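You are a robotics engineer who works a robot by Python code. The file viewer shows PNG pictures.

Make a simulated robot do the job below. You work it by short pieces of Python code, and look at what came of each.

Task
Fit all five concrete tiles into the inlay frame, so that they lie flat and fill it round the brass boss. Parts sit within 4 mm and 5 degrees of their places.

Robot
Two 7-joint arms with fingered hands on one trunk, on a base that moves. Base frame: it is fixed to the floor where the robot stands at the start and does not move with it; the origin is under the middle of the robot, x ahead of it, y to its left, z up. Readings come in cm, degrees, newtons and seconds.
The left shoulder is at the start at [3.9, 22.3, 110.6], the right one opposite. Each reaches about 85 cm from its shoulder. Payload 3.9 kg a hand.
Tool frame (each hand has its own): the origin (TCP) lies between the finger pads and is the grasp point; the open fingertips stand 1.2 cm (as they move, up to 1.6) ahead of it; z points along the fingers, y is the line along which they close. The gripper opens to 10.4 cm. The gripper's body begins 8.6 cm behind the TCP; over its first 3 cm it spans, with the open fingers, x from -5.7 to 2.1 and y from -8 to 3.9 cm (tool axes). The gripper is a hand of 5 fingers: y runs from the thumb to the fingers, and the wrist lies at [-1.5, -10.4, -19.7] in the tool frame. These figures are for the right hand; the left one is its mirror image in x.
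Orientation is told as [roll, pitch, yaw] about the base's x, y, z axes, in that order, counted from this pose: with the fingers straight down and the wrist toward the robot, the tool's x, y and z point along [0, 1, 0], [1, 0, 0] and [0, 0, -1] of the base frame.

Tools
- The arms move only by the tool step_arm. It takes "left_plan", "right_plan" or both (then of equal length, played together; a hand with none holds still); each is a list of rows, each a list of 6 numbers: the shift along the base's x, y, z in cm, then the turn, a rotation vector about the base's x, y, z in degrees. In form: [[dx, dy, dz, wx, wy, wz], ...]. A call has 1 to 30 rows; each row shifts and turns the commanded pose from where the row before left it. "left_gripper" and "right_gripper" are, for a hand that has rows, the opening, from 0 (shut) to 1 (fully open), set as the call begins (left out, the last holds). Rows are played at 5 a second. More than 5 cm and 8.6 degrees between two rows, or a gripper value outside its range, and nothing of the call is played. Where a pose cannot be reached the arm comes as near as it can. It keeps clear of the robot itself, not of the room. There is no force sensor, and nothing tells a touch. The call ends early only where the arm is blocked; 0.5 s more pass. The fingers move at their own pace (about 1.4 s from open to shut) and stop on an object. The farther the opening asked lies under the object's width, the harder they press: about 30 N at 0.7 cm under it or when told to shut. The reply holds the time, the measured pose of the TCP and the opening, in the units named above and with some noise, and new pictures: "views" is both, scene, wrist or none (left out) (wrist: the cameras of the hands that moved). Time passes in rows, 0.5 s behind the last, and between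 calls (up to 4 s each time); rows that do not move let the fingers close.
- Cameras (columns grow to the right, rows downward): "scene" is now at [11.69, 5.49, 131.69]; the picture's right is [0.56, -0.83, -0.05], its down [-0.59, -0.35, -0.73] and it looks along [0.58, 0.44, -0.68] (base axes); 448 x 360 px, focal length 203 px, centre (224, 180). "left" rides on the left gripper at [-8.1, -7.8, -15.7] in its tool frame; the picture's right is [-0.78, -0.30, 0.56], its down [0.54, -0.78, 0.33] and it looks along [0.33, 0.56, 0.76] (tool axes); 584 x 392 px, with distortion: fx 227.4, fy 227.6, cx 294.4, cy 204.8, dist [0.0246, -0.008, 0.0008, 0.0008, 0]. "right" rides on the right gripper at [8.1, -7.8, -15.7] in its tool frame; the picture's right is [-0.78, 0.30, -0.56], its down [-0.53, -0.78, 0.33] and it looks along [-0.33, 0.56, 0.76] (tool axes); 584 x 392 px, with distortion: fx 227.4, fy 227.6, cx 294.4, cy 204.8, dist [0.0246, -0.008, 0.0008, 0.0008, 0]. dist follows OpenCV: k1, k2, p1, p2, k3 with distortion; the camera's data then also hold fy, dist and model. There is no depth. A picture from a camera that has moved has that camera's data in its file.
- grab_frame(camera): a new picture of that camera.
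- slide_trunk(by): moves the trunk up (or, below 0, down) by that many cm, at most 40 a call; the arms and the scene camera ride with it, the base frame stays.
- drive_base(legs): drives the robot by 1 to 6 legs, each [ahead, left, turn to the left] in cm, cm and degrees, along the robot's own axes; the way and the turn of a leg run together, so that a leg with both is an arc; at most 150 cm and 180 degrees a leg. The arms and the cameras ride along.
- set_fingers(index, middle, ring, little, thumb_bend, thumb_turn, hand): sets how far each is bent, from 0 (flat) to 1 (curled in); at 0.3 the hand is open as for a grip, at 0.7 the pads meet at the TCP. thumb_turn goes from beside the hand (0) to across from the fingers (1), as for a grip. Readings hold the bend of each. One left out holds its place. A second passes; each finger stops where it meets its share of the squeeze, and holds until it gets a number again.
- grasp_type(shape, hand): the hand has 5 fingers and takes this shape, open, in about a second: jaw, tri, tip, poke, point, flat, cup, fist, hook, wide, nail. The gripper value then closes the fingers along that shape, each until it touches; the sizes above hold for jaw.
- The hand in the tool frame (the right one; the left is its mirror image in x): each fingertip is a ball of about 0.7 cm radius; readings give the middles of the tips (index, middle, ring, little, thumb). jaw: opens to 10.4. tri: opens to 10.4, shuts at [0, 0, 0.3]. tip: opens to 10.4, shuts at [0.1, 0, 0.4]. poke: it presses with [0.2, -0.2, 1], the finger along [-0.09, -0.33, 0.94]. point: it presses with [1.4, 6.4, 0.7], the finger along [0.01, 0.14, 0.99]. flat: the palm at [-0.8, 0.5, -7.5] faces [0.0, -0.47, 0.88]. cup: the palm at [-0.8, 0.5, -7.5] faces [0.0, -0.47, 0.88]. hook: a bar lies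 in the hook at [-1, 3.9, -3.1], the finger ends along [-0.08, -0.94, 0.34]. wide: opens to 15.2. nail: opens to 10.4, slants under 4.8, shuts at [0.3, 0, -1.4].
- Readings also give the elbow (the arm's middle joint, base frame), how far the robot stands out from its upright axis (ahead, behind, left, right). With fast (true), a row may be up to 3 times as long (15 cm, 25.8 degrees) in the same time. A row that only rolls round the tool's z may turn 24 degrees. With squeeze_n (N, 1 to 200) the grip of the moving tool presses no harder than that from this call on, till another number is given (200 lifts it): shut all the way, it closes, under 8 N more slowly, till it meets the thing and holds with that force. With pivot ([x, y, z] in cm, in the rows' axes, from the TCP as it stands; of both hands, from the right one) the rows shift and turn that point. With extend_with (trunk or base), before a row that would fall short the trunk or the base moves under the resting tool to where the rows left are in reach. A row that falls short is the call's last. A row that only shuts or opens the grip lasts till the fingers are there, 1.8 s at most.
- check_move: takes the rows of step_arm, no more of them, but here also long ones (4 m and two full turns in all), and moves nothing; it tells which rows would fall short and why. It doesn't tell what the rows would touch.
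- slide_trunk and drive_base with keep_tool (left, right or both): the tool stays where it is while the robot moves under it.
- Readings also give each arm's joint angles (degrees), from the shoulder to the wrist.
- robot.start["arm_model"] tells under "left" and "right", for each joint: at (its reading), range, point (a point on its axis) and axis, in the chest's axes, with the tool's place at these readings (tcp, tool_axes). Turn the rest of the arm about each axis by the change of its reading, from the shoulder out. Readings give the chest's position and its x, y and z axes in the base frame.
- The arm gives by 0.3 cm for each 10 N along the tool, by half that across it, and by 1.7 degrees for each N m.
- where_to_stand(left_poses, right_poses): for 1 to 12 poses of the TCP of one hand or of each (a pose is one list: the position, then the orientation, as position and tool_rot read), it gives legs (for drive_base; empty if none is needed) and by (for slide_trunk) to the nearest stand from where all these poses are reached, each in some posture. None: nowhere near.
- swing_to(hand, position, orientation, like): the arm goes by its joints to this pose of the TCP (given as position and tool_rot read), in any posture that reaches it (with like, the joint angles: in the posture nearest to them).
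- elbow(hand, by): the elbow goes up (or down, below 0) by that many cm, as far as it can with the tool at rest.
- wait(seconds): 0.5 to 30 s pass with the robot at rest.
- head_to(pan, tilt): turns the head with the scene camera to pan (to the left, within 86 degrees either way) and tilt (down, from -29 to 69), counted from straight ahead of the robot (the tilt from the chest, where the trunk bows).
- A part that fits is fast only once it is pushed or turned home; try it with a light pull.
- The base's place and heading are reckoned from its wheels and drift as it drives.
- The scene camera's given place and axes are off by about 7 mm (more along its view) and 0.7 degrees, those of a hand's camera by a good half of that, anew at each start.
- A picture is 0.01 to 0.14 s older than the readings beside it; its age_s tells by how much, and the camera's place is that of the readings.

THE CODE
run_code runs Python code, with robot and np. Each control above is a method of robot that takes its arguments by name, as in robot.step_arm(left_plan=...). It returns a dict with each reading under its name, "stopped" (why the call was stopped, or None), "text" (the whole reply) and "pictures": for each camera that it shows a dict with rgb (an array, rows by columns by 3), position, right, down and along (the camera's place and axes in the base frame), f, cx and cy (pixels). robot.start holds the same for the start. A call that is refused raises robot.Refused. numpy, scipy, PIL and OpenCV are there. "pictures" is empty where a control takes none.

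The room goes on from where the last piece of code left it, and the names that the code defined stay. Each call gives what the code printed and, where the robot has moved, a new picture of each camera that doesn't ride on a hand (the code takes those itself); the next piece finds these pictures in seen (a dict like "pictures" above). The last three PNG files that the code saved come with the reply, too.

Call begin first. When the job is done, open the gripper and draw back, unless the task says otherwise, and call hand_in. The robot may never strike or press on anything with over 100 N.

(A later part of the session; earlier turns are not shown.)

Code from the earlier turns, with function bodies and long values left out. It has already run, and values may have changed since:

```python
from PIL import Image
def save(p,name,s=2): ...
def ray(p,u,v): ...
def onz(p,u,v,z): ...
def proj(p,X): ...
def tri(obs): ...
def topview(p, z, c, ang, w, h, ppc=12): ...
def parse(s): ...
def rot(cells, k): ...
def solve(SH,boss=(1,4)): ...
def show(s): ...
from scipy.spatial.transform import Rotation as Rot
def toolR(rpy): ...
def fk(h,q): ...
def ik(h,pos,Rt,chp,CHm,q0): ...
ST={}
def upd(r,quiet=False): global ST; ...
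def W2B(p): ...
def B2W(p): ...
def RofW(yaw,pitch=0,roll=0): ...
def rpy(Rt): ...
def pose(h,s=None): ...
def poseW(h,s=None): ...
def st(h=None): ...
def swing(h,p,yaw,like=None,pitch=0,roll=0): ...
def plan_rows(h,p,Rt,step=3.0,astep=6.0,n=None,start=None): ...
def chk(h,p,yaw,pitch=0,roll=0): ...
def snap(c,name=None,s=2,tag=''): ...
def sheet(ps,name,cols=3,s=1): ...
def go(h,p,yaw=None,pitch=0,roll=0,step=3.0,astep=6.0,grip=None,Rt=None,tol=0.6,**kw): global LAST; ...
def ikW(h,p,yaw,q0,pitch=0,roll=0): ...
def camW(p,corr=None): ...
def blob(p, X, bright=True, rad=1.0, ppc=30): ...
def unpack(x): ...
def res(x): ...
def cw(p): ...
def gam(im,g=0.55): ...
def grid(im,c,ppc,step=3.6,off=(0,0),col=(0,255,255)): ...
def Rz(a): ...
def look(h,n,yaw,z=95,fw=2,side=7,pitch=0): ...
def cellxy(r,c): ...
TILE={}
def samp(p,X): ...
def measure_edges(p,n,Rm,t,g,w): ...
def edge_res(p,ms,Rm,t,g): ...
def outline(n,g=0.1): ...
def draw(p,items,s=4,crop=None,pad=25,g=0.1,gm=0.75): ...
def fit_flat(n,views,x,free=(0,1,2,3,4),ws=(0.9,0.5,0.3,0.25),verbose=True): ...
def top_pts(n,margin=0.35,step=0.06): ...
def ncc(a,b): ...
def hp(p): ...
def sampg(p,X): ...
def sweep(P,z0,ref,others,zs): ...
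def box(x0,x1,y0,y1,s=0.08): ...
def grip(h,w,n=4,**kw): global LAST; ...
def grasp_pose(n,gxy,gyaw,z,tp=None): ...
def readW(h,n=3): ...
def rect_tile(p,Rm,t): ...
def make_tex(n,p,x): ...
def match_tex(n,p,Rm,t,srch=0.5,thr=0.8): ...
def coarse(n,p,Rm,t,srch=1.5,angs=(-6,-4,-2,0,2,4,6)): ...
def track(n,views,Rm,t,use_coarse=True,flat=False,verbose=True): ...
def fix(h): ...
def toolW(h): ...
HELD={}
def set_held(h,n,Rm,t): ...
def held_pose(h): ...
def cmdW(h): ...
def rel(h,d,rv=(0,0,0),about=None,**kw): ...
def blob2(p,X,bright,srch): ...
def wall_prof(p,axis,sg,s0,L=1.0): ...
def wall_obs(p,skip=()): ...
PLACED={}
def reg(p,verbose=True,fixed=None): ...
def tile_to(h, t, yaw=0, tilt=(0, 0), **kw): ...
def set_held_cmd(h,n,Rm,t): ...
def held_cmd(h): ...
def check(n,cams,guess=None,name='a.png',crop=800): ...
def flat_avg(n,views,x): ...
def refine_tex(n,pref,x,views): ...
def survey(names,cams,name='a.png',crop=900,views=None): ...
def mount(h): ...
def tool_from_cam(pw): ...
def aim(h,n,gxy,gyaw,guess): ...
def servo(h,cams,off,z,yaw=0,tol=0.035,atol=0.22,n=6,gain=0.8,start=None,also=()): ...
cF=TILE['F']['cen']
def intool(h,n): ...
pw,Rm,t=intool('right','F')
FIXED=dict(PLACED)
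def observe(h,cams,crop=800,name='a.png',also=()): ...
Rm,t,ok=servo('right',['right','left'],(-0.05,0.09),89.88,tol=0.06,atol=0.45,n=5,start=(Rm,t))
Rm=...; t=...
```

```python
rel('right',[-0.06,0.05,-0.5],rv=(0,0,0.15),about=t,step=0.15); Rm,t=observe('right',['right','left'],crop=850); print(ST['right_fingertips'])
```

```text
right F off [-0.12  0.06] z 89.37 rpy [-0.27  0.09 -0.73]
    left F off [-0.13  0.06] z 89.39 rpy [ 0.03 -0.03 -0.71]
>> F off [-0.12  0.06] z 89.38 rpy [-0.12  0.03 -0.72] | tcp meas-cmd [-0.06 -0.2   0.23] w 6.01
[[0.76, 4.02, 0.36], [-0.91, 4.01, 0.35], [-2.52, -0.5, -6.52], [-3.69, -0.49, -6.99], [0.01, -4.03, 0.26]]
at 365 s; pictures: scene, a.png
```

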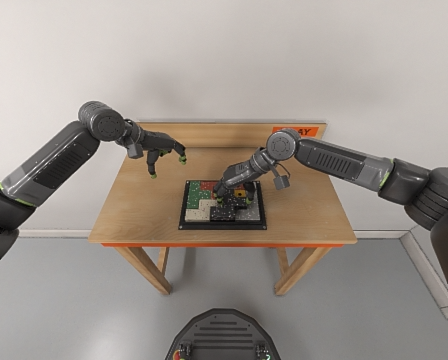

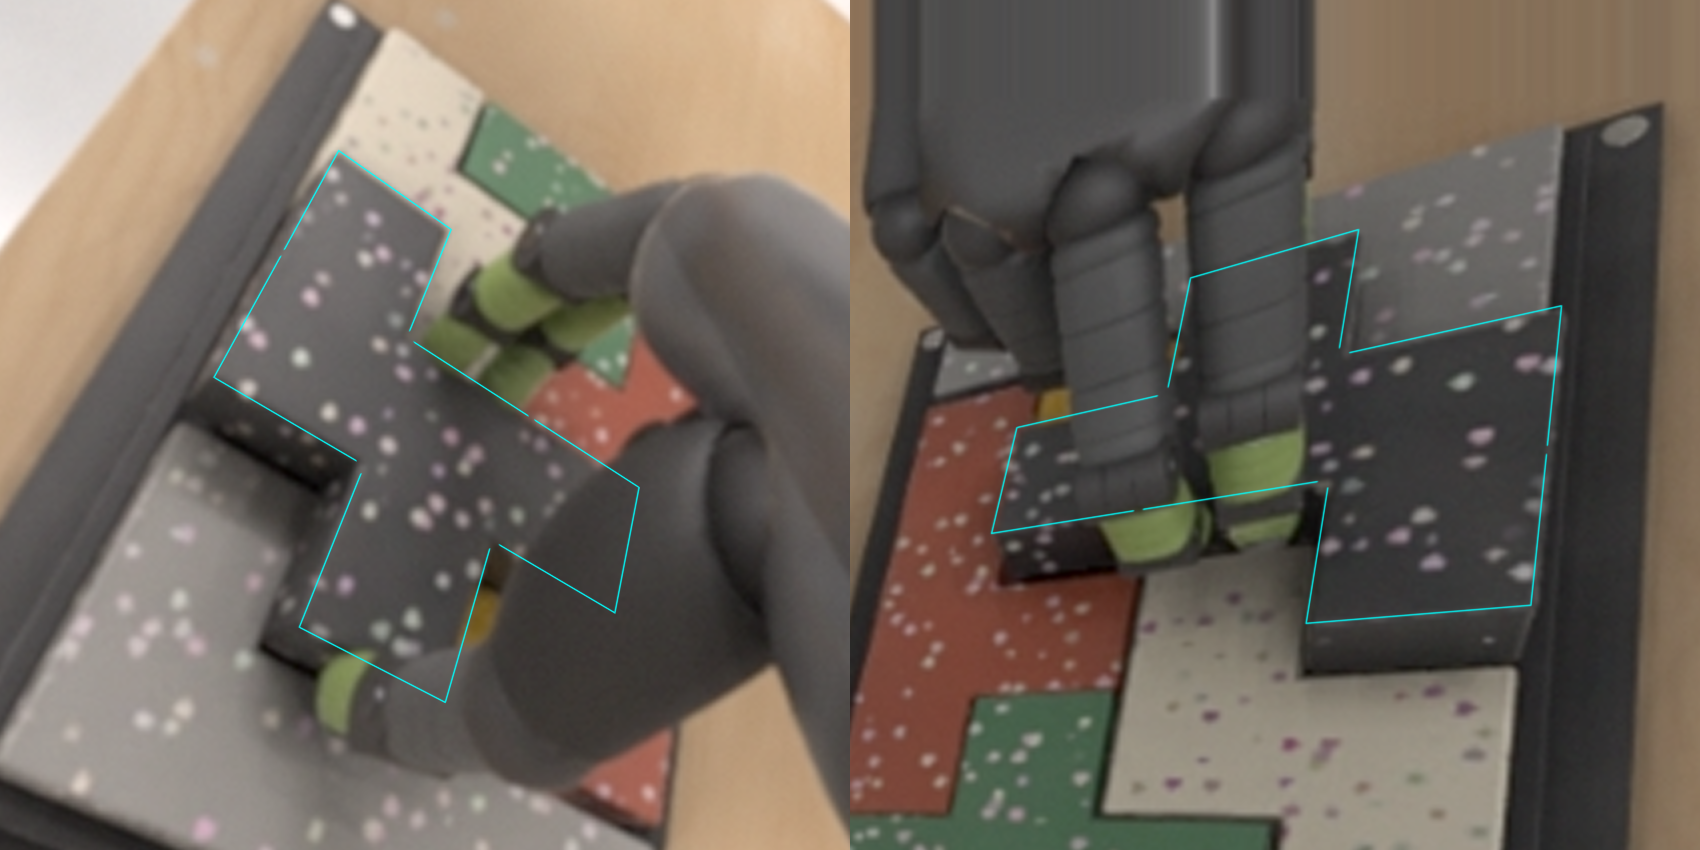

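```python
rel('right',[0.15,0.02,-0.42],rv=(0,0,0.2),about=t,step=0.12); Rm,t=observe('right',['right','left'],name=None)
rel('right',[0.05-(t[0]-cF[0]),0,88.78-t[2]],step=0.1); Rm,t=observe('right',['right','left'],crop=850); print(ST['right_fingertips'])
```

```text
right F off [0.1  0.09] z 88.81 rpy [-0.2   0.21 -0.03]
    left F off [0.09 0.08] z 88.83 rpy [-0.05  0.09 -0.05]
>> F off [0.1  0.08] z 88.82 rpy [-0.12  0.15 -0.04] | tcp meas-cmd [-0.08 -0.05  0.11] w 6.0
    right F off [0.01 0.13] z 88.81 rpy [-0.2  -0.06 -0.13]
    left F off [0.   0.12] z 88.82 rpy [-0.04 -0.27 -0.08]
>> F off [0.01 0.13] z 88.82 rpy [-0.12 -0.17 -0.11] | tcp meas-cmd [ 0.   -0.08  0.13] w 6.0
[[0.76, 4.02, 0.36], [-0.91, 4.01, 0.35], [-2.52, -0.5, -6.52], [-3.69, -0.49, -6.99], [0.01, -4.03, 0.26]]
at 368 s; pictures: scene, a.png
```

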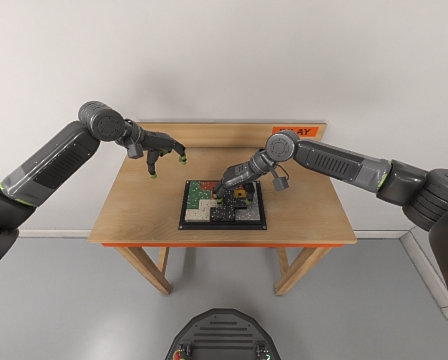

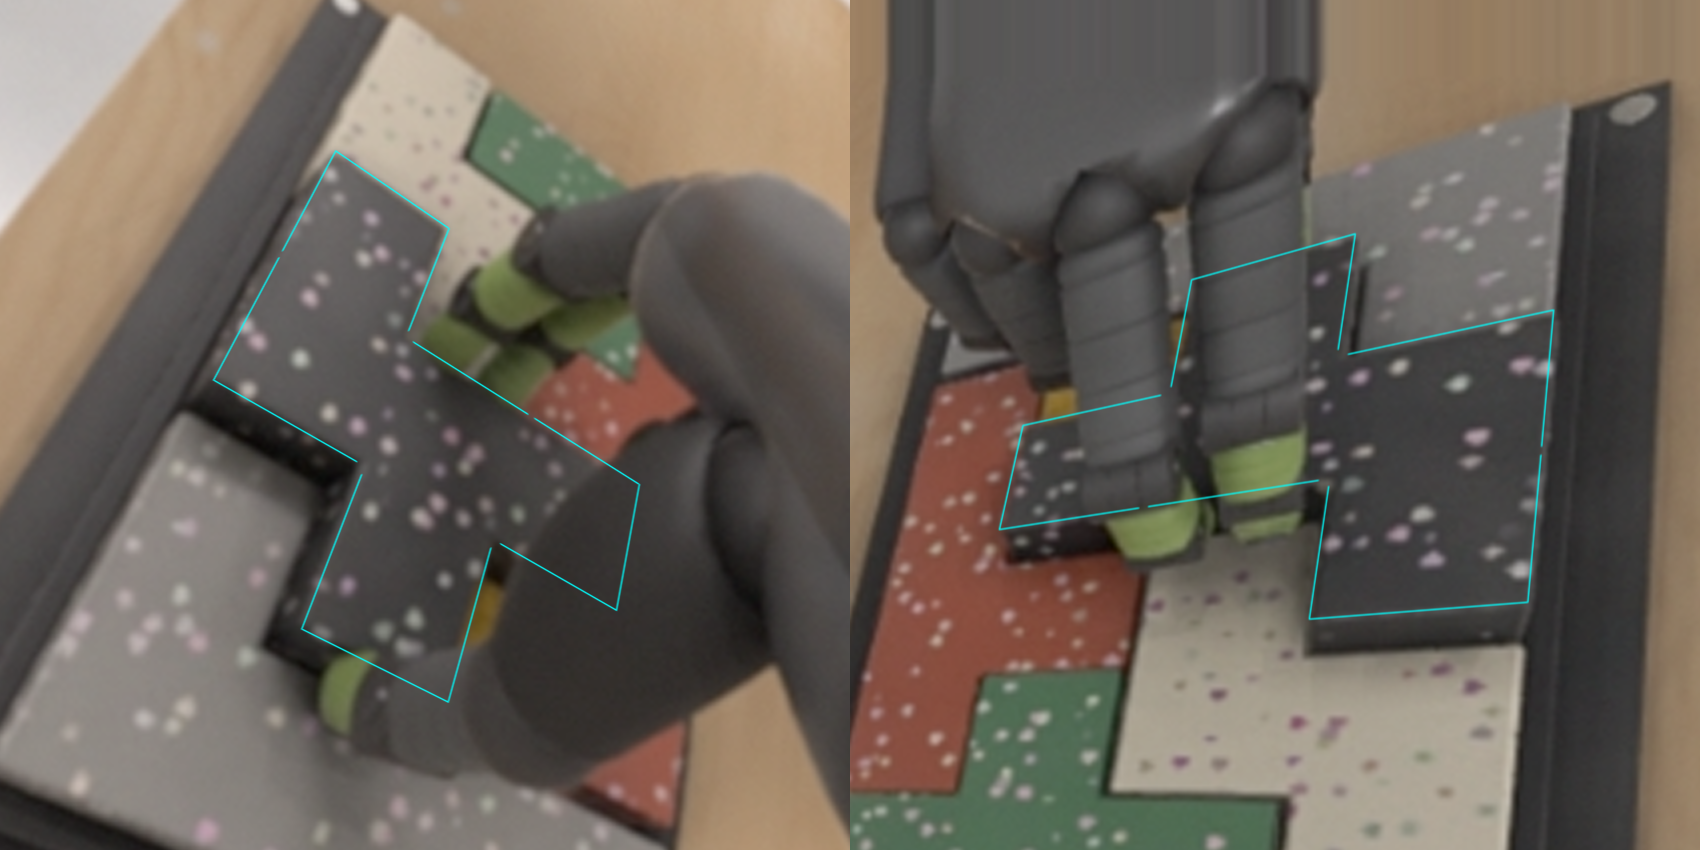

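```python
rel('right',[0.04,-0.02,-0.13],step=0.1); Rm,t=observe('right',['right','left'],name=None)
assert -0.04<t[0]-cF[0]<0.16
grip('right',7.8,n=5)
rel('right',[0,0,6],step=0.6)
go('right',[4,-11,95],50); upd(robot.wait(seconds=0.5))
vs=survey('TYSL',['right','left'],name=None)
Rm,t=track('F',vs,np.eye(3),np.r_[cF,87.7]); PLACED['F']=(Rm,t)
survey('TYSLF',None,views=vs);
```

```text
right F off [0.02 0.16] z 88.75 rpy [-0.1  -0.33 -0.18]
    left F off [0.01 0.17] z 88.78 rpy [ 0.08 -0.41 -0.2 ]
>> F off [0.02 0.17] z 88.77 rpy [-0.01 -0.37 -0.19] | tcp meas-cmd [-0.09  0.07  0.26] w 6.0
reg right marks [0, 1, 2, 3, 4] walls 0 tilepts 0 y [-0.04  0.04  0.04 -0.12 -0.09  0.04] res 0.55
reg left marks [0, 1, 2, 3, 4] walls 0 tilepts 0 y [-0.09  0.09 -0.06  0.04  0.04 -0.04] res 0.76
>> T off [-0.02  0.06] z 87.63 rpy [-0.1  -0.08 -0.01]
>> Y off [-0.03  0.28] z 87.63 rpy [0.08 0.14 0.18]
>> S off [-0.08  0.12] z 87.61 rpy [ 0.13 -0.11  0.2 ]
>> L off [-0.1  -0.08] z 87.61 rpy [ 0.21 -0.11 -0.4 ]
F t [-2.47 -1.6  87.61] rpy [ 0.05 -0.11 -0.02] n [44, 44] res 0.05 px sd [0.   0.   0.   0.11 0.1  0.04]
>> T off [-0.02  0.06] z 87.63 rpy [-0.1  -0.08 -0.01]
>> Y off [-0.03  0.28] z 87.63 rpy [0.07 0.14 0.18]
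>> S off [-0.08  0.12] z 87.61 rpy [ 0.13 -0.1   0.2 ]
>> L off [-0.1  -0.08] z 87.61 rpy [ 0.21 -0.11 -0.4 ]
>> F off [0.05 0.2 ] z 87.61 rpy [ 0.05 -0.11 -0.02]
at 377 s; pictures: scene, a.png
```

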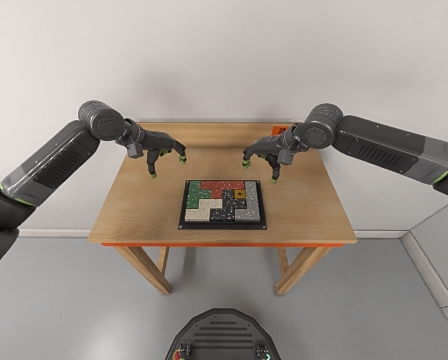

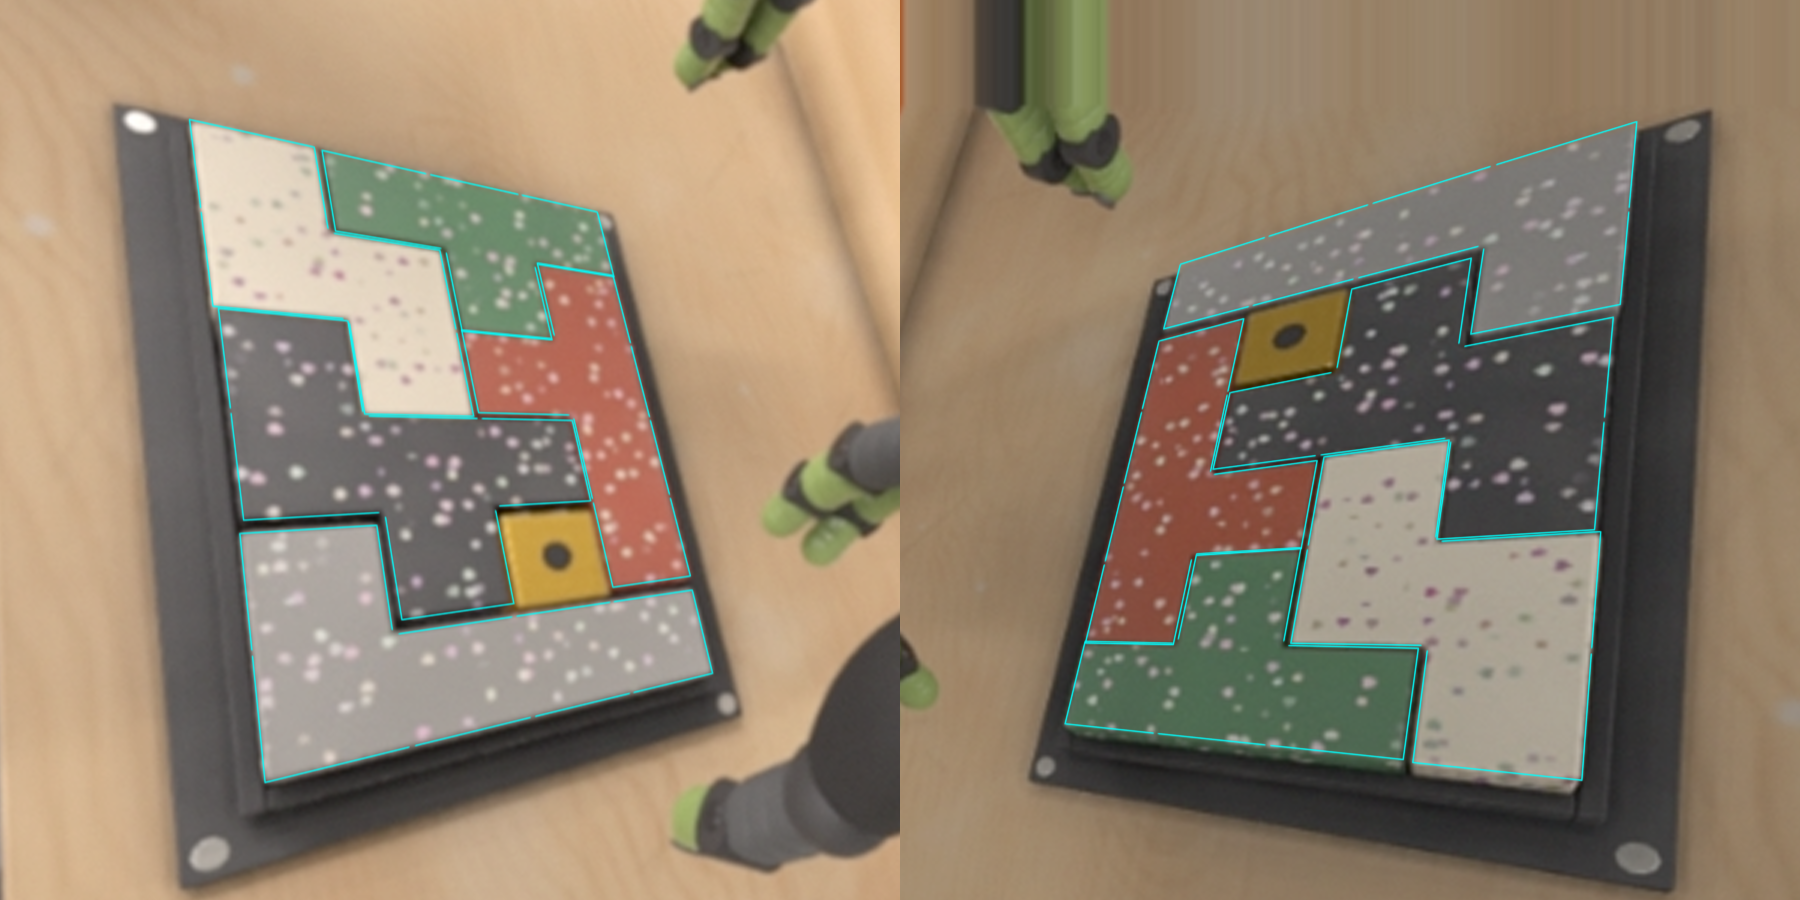

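```python
go('right',[5,-2,95],35)
r=upd(robot.grasp_type(shape='poke',hand='right')); print(ST['right_fingertips'])
def tip_to(xy,z,step=1.0):
    Rt=toolR([0,0,35]); return go('right',np.array([xy[0],xy[1],z])-Rt@np.array([0.2,-0.2,1.0]),35,step=step)
tip_to((5.0,0.9),90); tip_to((5.0,0.9),88.2,0.4); upd(robot.wait(seconds=0.5)); st('right')
p=reg(snap('right'),fixed=FIXED); pt,Rt=tool_from_cam(p); print('tip by camera',pt+Rt@np.array([0.2,-0.2,1.0]))
pl=snap('left')
sheet([p,pl],'a.png',cols=2,s=1.5)
```

```text
[[0.09, 0.66, 0.51], [-0.91, -0.28, -4.56], [-2.52, -0.76, -5.31], [-3.85, -0.9, -5.65], [0.98, 0.12, -3.87]]
  dev [-0.16  0.2   0.25] 0.3
right W [ 5.31  0.9  89.41] [-0.1  0.  35.3] w 0.02 q [76.8, 24.1, -89.2, 94.8, 51.3, -57.0, 43.8] elbW [-14. -34. 112.]
reg right marks [2, 3, 4] walls 0 tilepts 94 y [-0.02 -0.05 -0.05 -0.09 -0.06  0.05] res 0.29
tip by camera [ 5.122  0.96  88.454]
at 383 s; pictures: scene, a.png
```

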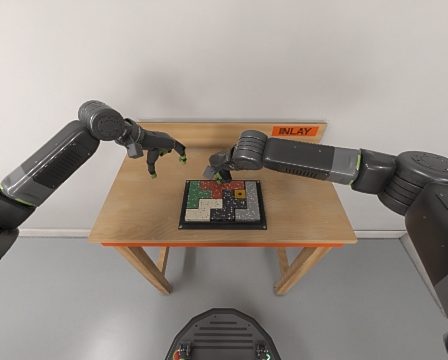

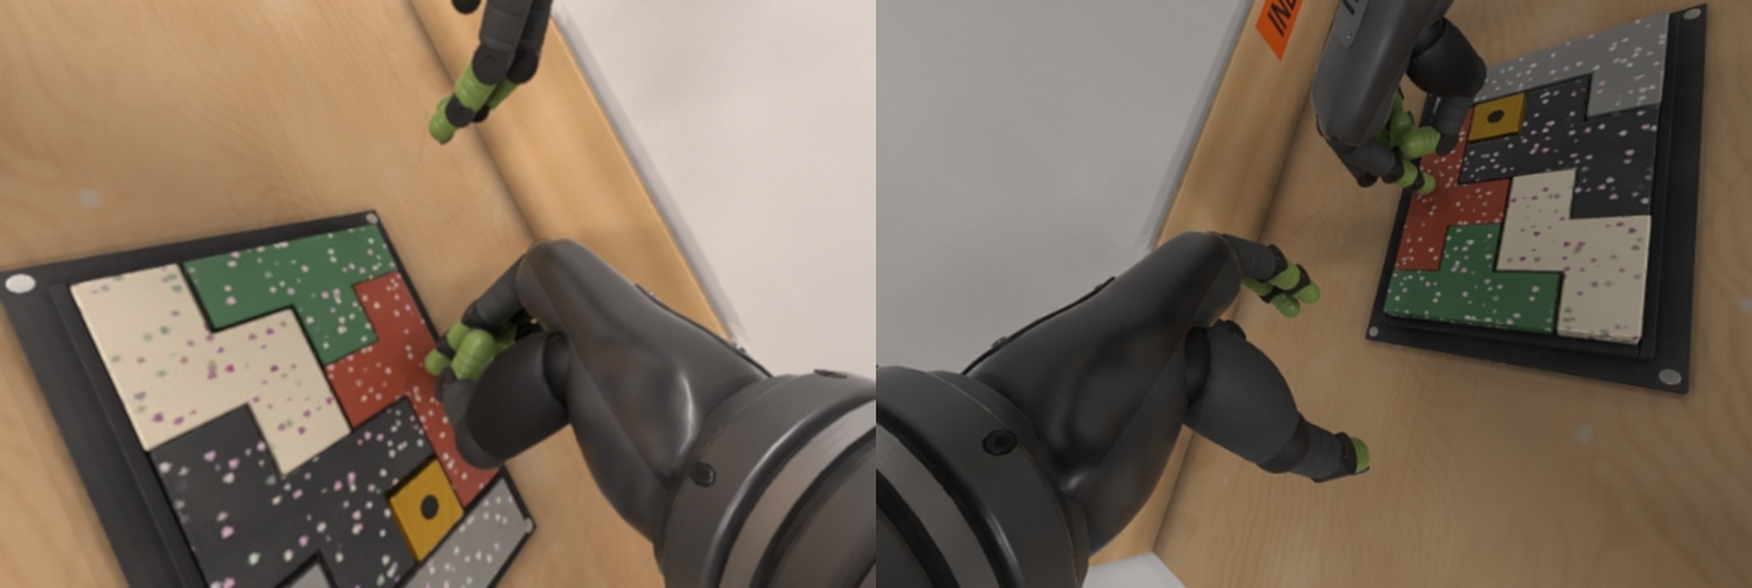

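```python
FX={k:FIXED[k] for k in 'TSL'}
def peek():
    upd(robot.wait(seconds=0.5)); v=reg(snap('left'),fixed=FX,verbose=False); out={}
    for n in 'YF':
        Rm,t=track(n,[v],*PLACED[n],use_coarse=False,verbose=False,flat=True); PLACED[n]=(Rm,t)
        t2=v['position']+(t-v['position'])*(87.62-v['position'][2])/(t[2]-v['position'][2]); out[n]=t2[:2]-TILE[n]['cen']
    print({k:np.round(x,2) for k,x in out.items()},'tcp meas-cmd',np.round(toolW('right')[0]-cmdW('right')[0],2),'tip',ST['right_fingertips'][0]); return out
peek()
rel('right',[-0.3,0,0],step=0.2)
rel('right',[0,0,-0.9],step=0.15,tol=0.8); o=peek()
for i in range(5):
    if o['Y'][1]<0.12: break
    rel('right',[0,-0.12,0],step=0.06,tol=0.8); o=peek()
rel('right',[0,0,3],step=0.5); o=peek()
```

```text
{'Y': array([-0.03,  0.27]), 'F': array([0.05, 0.21])} tcp meas-cmd [0.03 0.04 0.21] tip [0.18, 0.12, 0.3]
  dev [-0.13 -0.06  0.39] 0.3
{'Y': array([-0.03,  0.28]), 'F': array([0.05, 0.21])} tcp meas-cmd [-0.13 -0.05  0.38] tip [0.18, 0.12, 0.3]
{'Y': array([-0.02,  0.28]), 'F': array([0.05, 0.21])} tcp meas-cmd [-0.15  0.01  0.18] tip [0.18, 0.0, 0.27]
{'Y': array([-0.02,  0.28]), 'F': array([0.05, 0.21])} tcp meas-cmd [-0.21  0.1   0.25] tip [0.17, 0.14, 0.33]
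  dev [-0.1   0.16  0.36] 0.4
{'Y': array([-0.02,  0.27]), 'F': array([0.05, 0.21])} tcp meas-cmd [-0.1   0.15  0.36] tip [0.26, 0.2, 0.23]
{'Y': array([-0.02,  0.28]), 'F': array([0.05, 0.21])} tcp meas-cmd [-0.07  0.03  0.33] tip [0.27, -0.12, 0.27]
{'Y': array([-0.02,  0.27]), 'F': array([0.05, 0.21])} tcp meas-cmd [-0.12  0.04  0.28] tip [0.25, -0.02, 0.24]
{'Y': array([-0.02,  0.27]), 'F': array([0.05, 0.21])} tcp meas-cmd [-0.08 -0.02  0.14] tip [0.13, 0.1, 0.29]
at 396 s; pictures: scene
```

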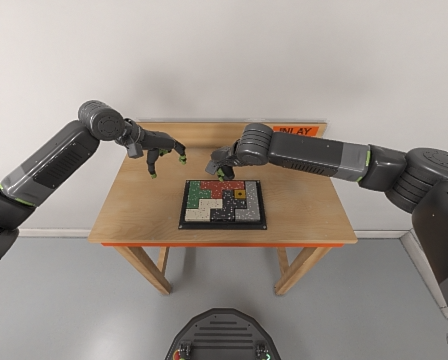

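```python
rel('right',[0,0.4,-2.3],step=0.6)
rel('right',[0,0,-1.0],step=0.15,tol=0.9); o=peek()
for i in range(6):
    if o['Y'][1]<0.13: break
    rel('right',[0,-0.12,0],step=0.06,tol=0.9); o=peek()
rel('right',[0,0,3],step=0.3); o=peek()
```

```text
dev [ 0.06 -0.06  0.49] 0.5
{'Y': array([-0.02,  0.28]), 'F': array([0.05, 0.21])} tcp meas-cmd [ 0.05 -0.02  0.52] tip [0.27, -0.22, 0.22]
  dev [0.01 0.12 0.58] 0.3
{'Y': array([-0.02,  0.28]), 'F': array([0.05, 0.21])} tcp meas-cmd [-0.    0.1   0.57] tip [0.16, -0.13, 0.35]
  dev [-0.13  0.27  0.5 ] 0.5
{'Y': array([-0.02,  0.27]), 'F': array([0.05, 0.21])} tcp meas-cmd [-0.01  0.14  0.52] tip [0.18, 0.25, 0.28]
  dev [-0.08  0.29  0.72] 0.5
{'Y': array([-0.02,  0.27]), 'F': array([0.05, 0.21])} tcp meas-cmd [-0.08  0.19  0.63] tip [0.25, 0.24, 0.39]
  dev [-0.04  0.02  0.41] 0.3
{'Y': array([-0.02,  0.27]), 'F': array([0.05, 0.21])} tcp meas-cmd [-0.07 -0.04  0.51] tip [0.35, -0.19, 0.17]
  dev [-0.16  0.12  0.71] 0.4
{'Y': array([-0.02,  0.28]), 'F': array([0.05, 0.21])} tcp meas-cmd [-0.17  0.12  0.71] tip [0.19, -0.07, 0.27]
  dev [-0.18  0.21  0.73] 0.7
{'Y': array([-0.02,  0.28]), 'F': array([0.05, 0.21])} tcp meas-cmd [-0.18  0.2   0.73] tip [0.16, 0.09, 0.31]
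{'Y': array([-0.01,  0.27]), 'F': array([0.05, 0.21])} tcp meas-cmd [-0.19 -0.01  0.16] tip [0.16, 0.09, 0.31]
at 412 s; pictures: scene
```

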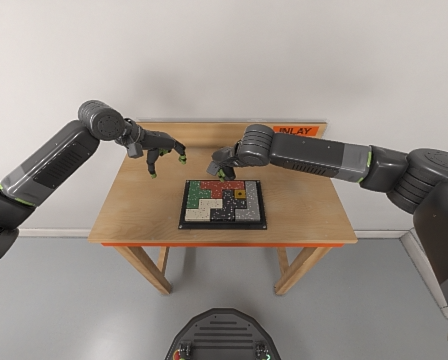

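```python
go('right',[4,-6,96],40); go('right',[4,-11,96],50)
upd(robot.grasp_type(shape='jaw',hand='right')); grip('right',10.4,n=3)
upd(robot.grasp_type(shape='jaw',hand='left')); grip('left',10.4,n=3)
upd(robot.wait(seconds=1))
vs=survey('TYSLF',['right','left'],name=None)
sheet([grid(gam(topview(v,87.62,(0,0),0,28,21,30),0.8),(0,0),30) for v in vs],'a.png',cols=2)
go('right',[2,-27,106],25); go('left',[2,27,106],-25); upd(robot.wait(seconds=2)); st()
p=snap('scene'); save(p,'scene.png',3)
```

```text
dev [-0.09 -0.23  0.39] 0.3
  dev [ 0.01 -0.33  0.31] 0.3
reg right marks [0, 1, 2, 3, 4] walls 0 tilepts 0 y [ 0.04 -0.06 -0.06  0.08 -0.05 -0.02] res 0.54
reg left marks [0, 1, 2, 3, 4] walls 0 tilepts 0 y [-0.02  0.   -0.06  0.    0.06  0.03] res 0.75
>> T off [-0.02  0.07] z 87.61 rpy [-0.02 -0.01 -0.02]
>> Y off [-0.02  0.28] z 87.61 rpy [0.07 0.18 0.16]
>> S off [-0.07  0.13] z 87.60 rpy [ 0.17 -0.11  0.22]
>> L off [-0.1  -0.09] z 87.60 rpy [ 0.13 -0.09 -0.4 ]
>> F off [0.06 0.2 ] z 87.60 rpy [ 0.01 -0.12 -0.01]
  dev [-0.25 -0.13  0.22] 0.4
  dev [-0.19  0.4   0.03] 0.4
left W [  1.83  27.37 106.01] [  0.1   0.2 -25.4] w 9.87 q [58.6, 60.1, -36.0, 111.6, 72.9, -82.9, 15.1] elbW [-28.  50. 112.]
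right W [  1.78 -27.04 106.31] [ 0.  -0.2 25.3] w 9.65 q [92.2, 67.5, -79.1, 111.7, 82.1, -65.4, 20.5] elbW [-30. -52. 120.]
at 430 s; pictures: scene, a.png, scene.png
```

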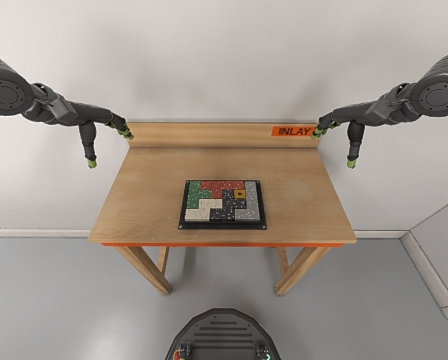

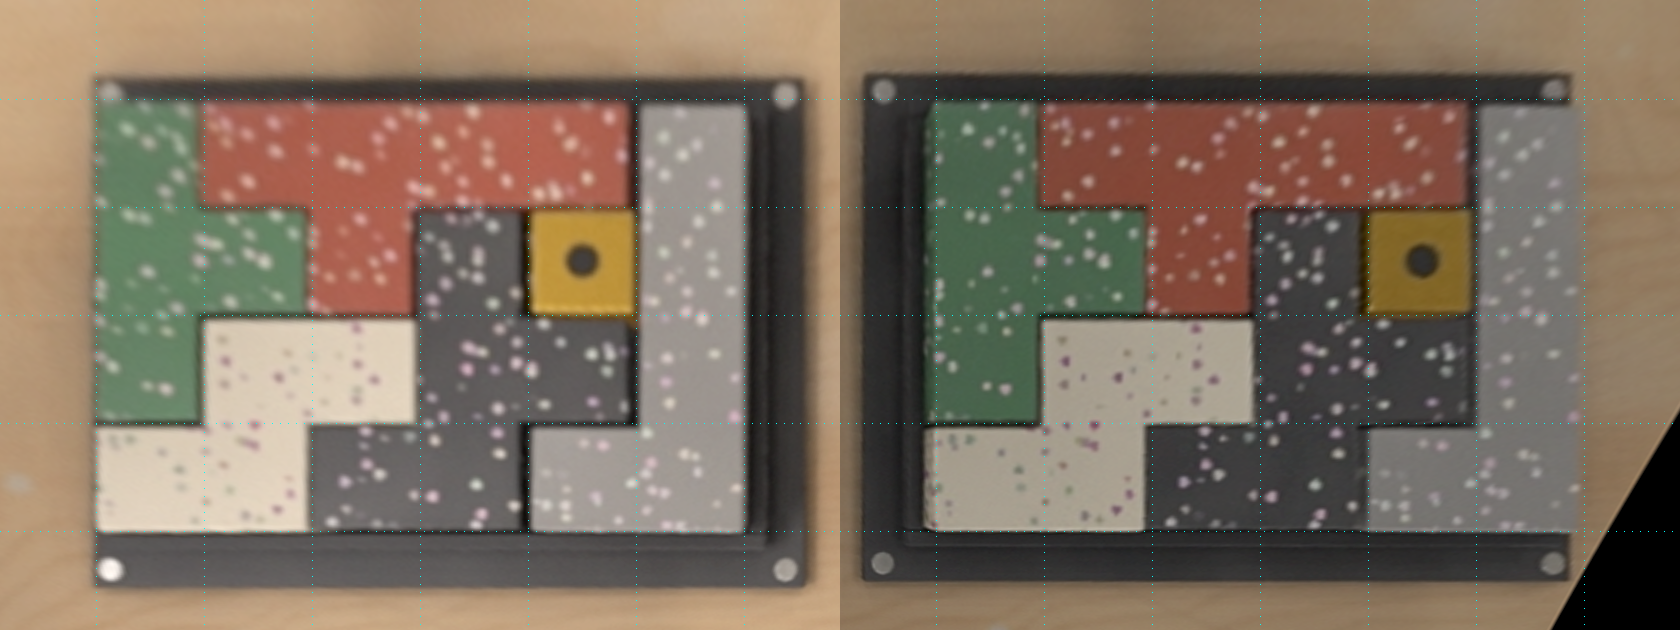

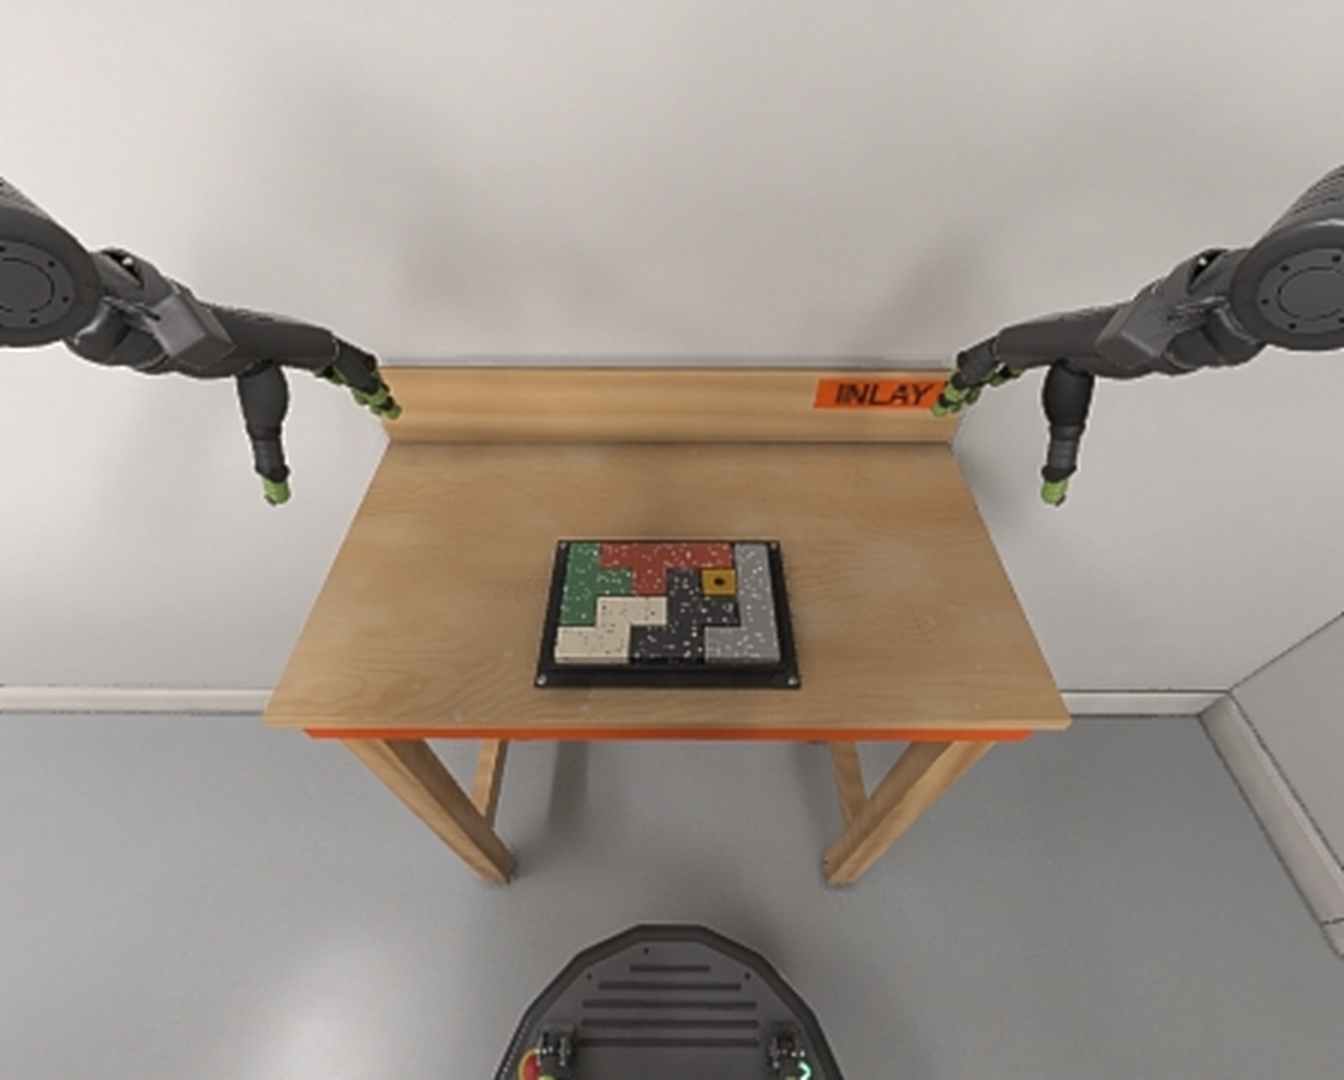

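Request:
hand_in()

```text
Handed in.
```

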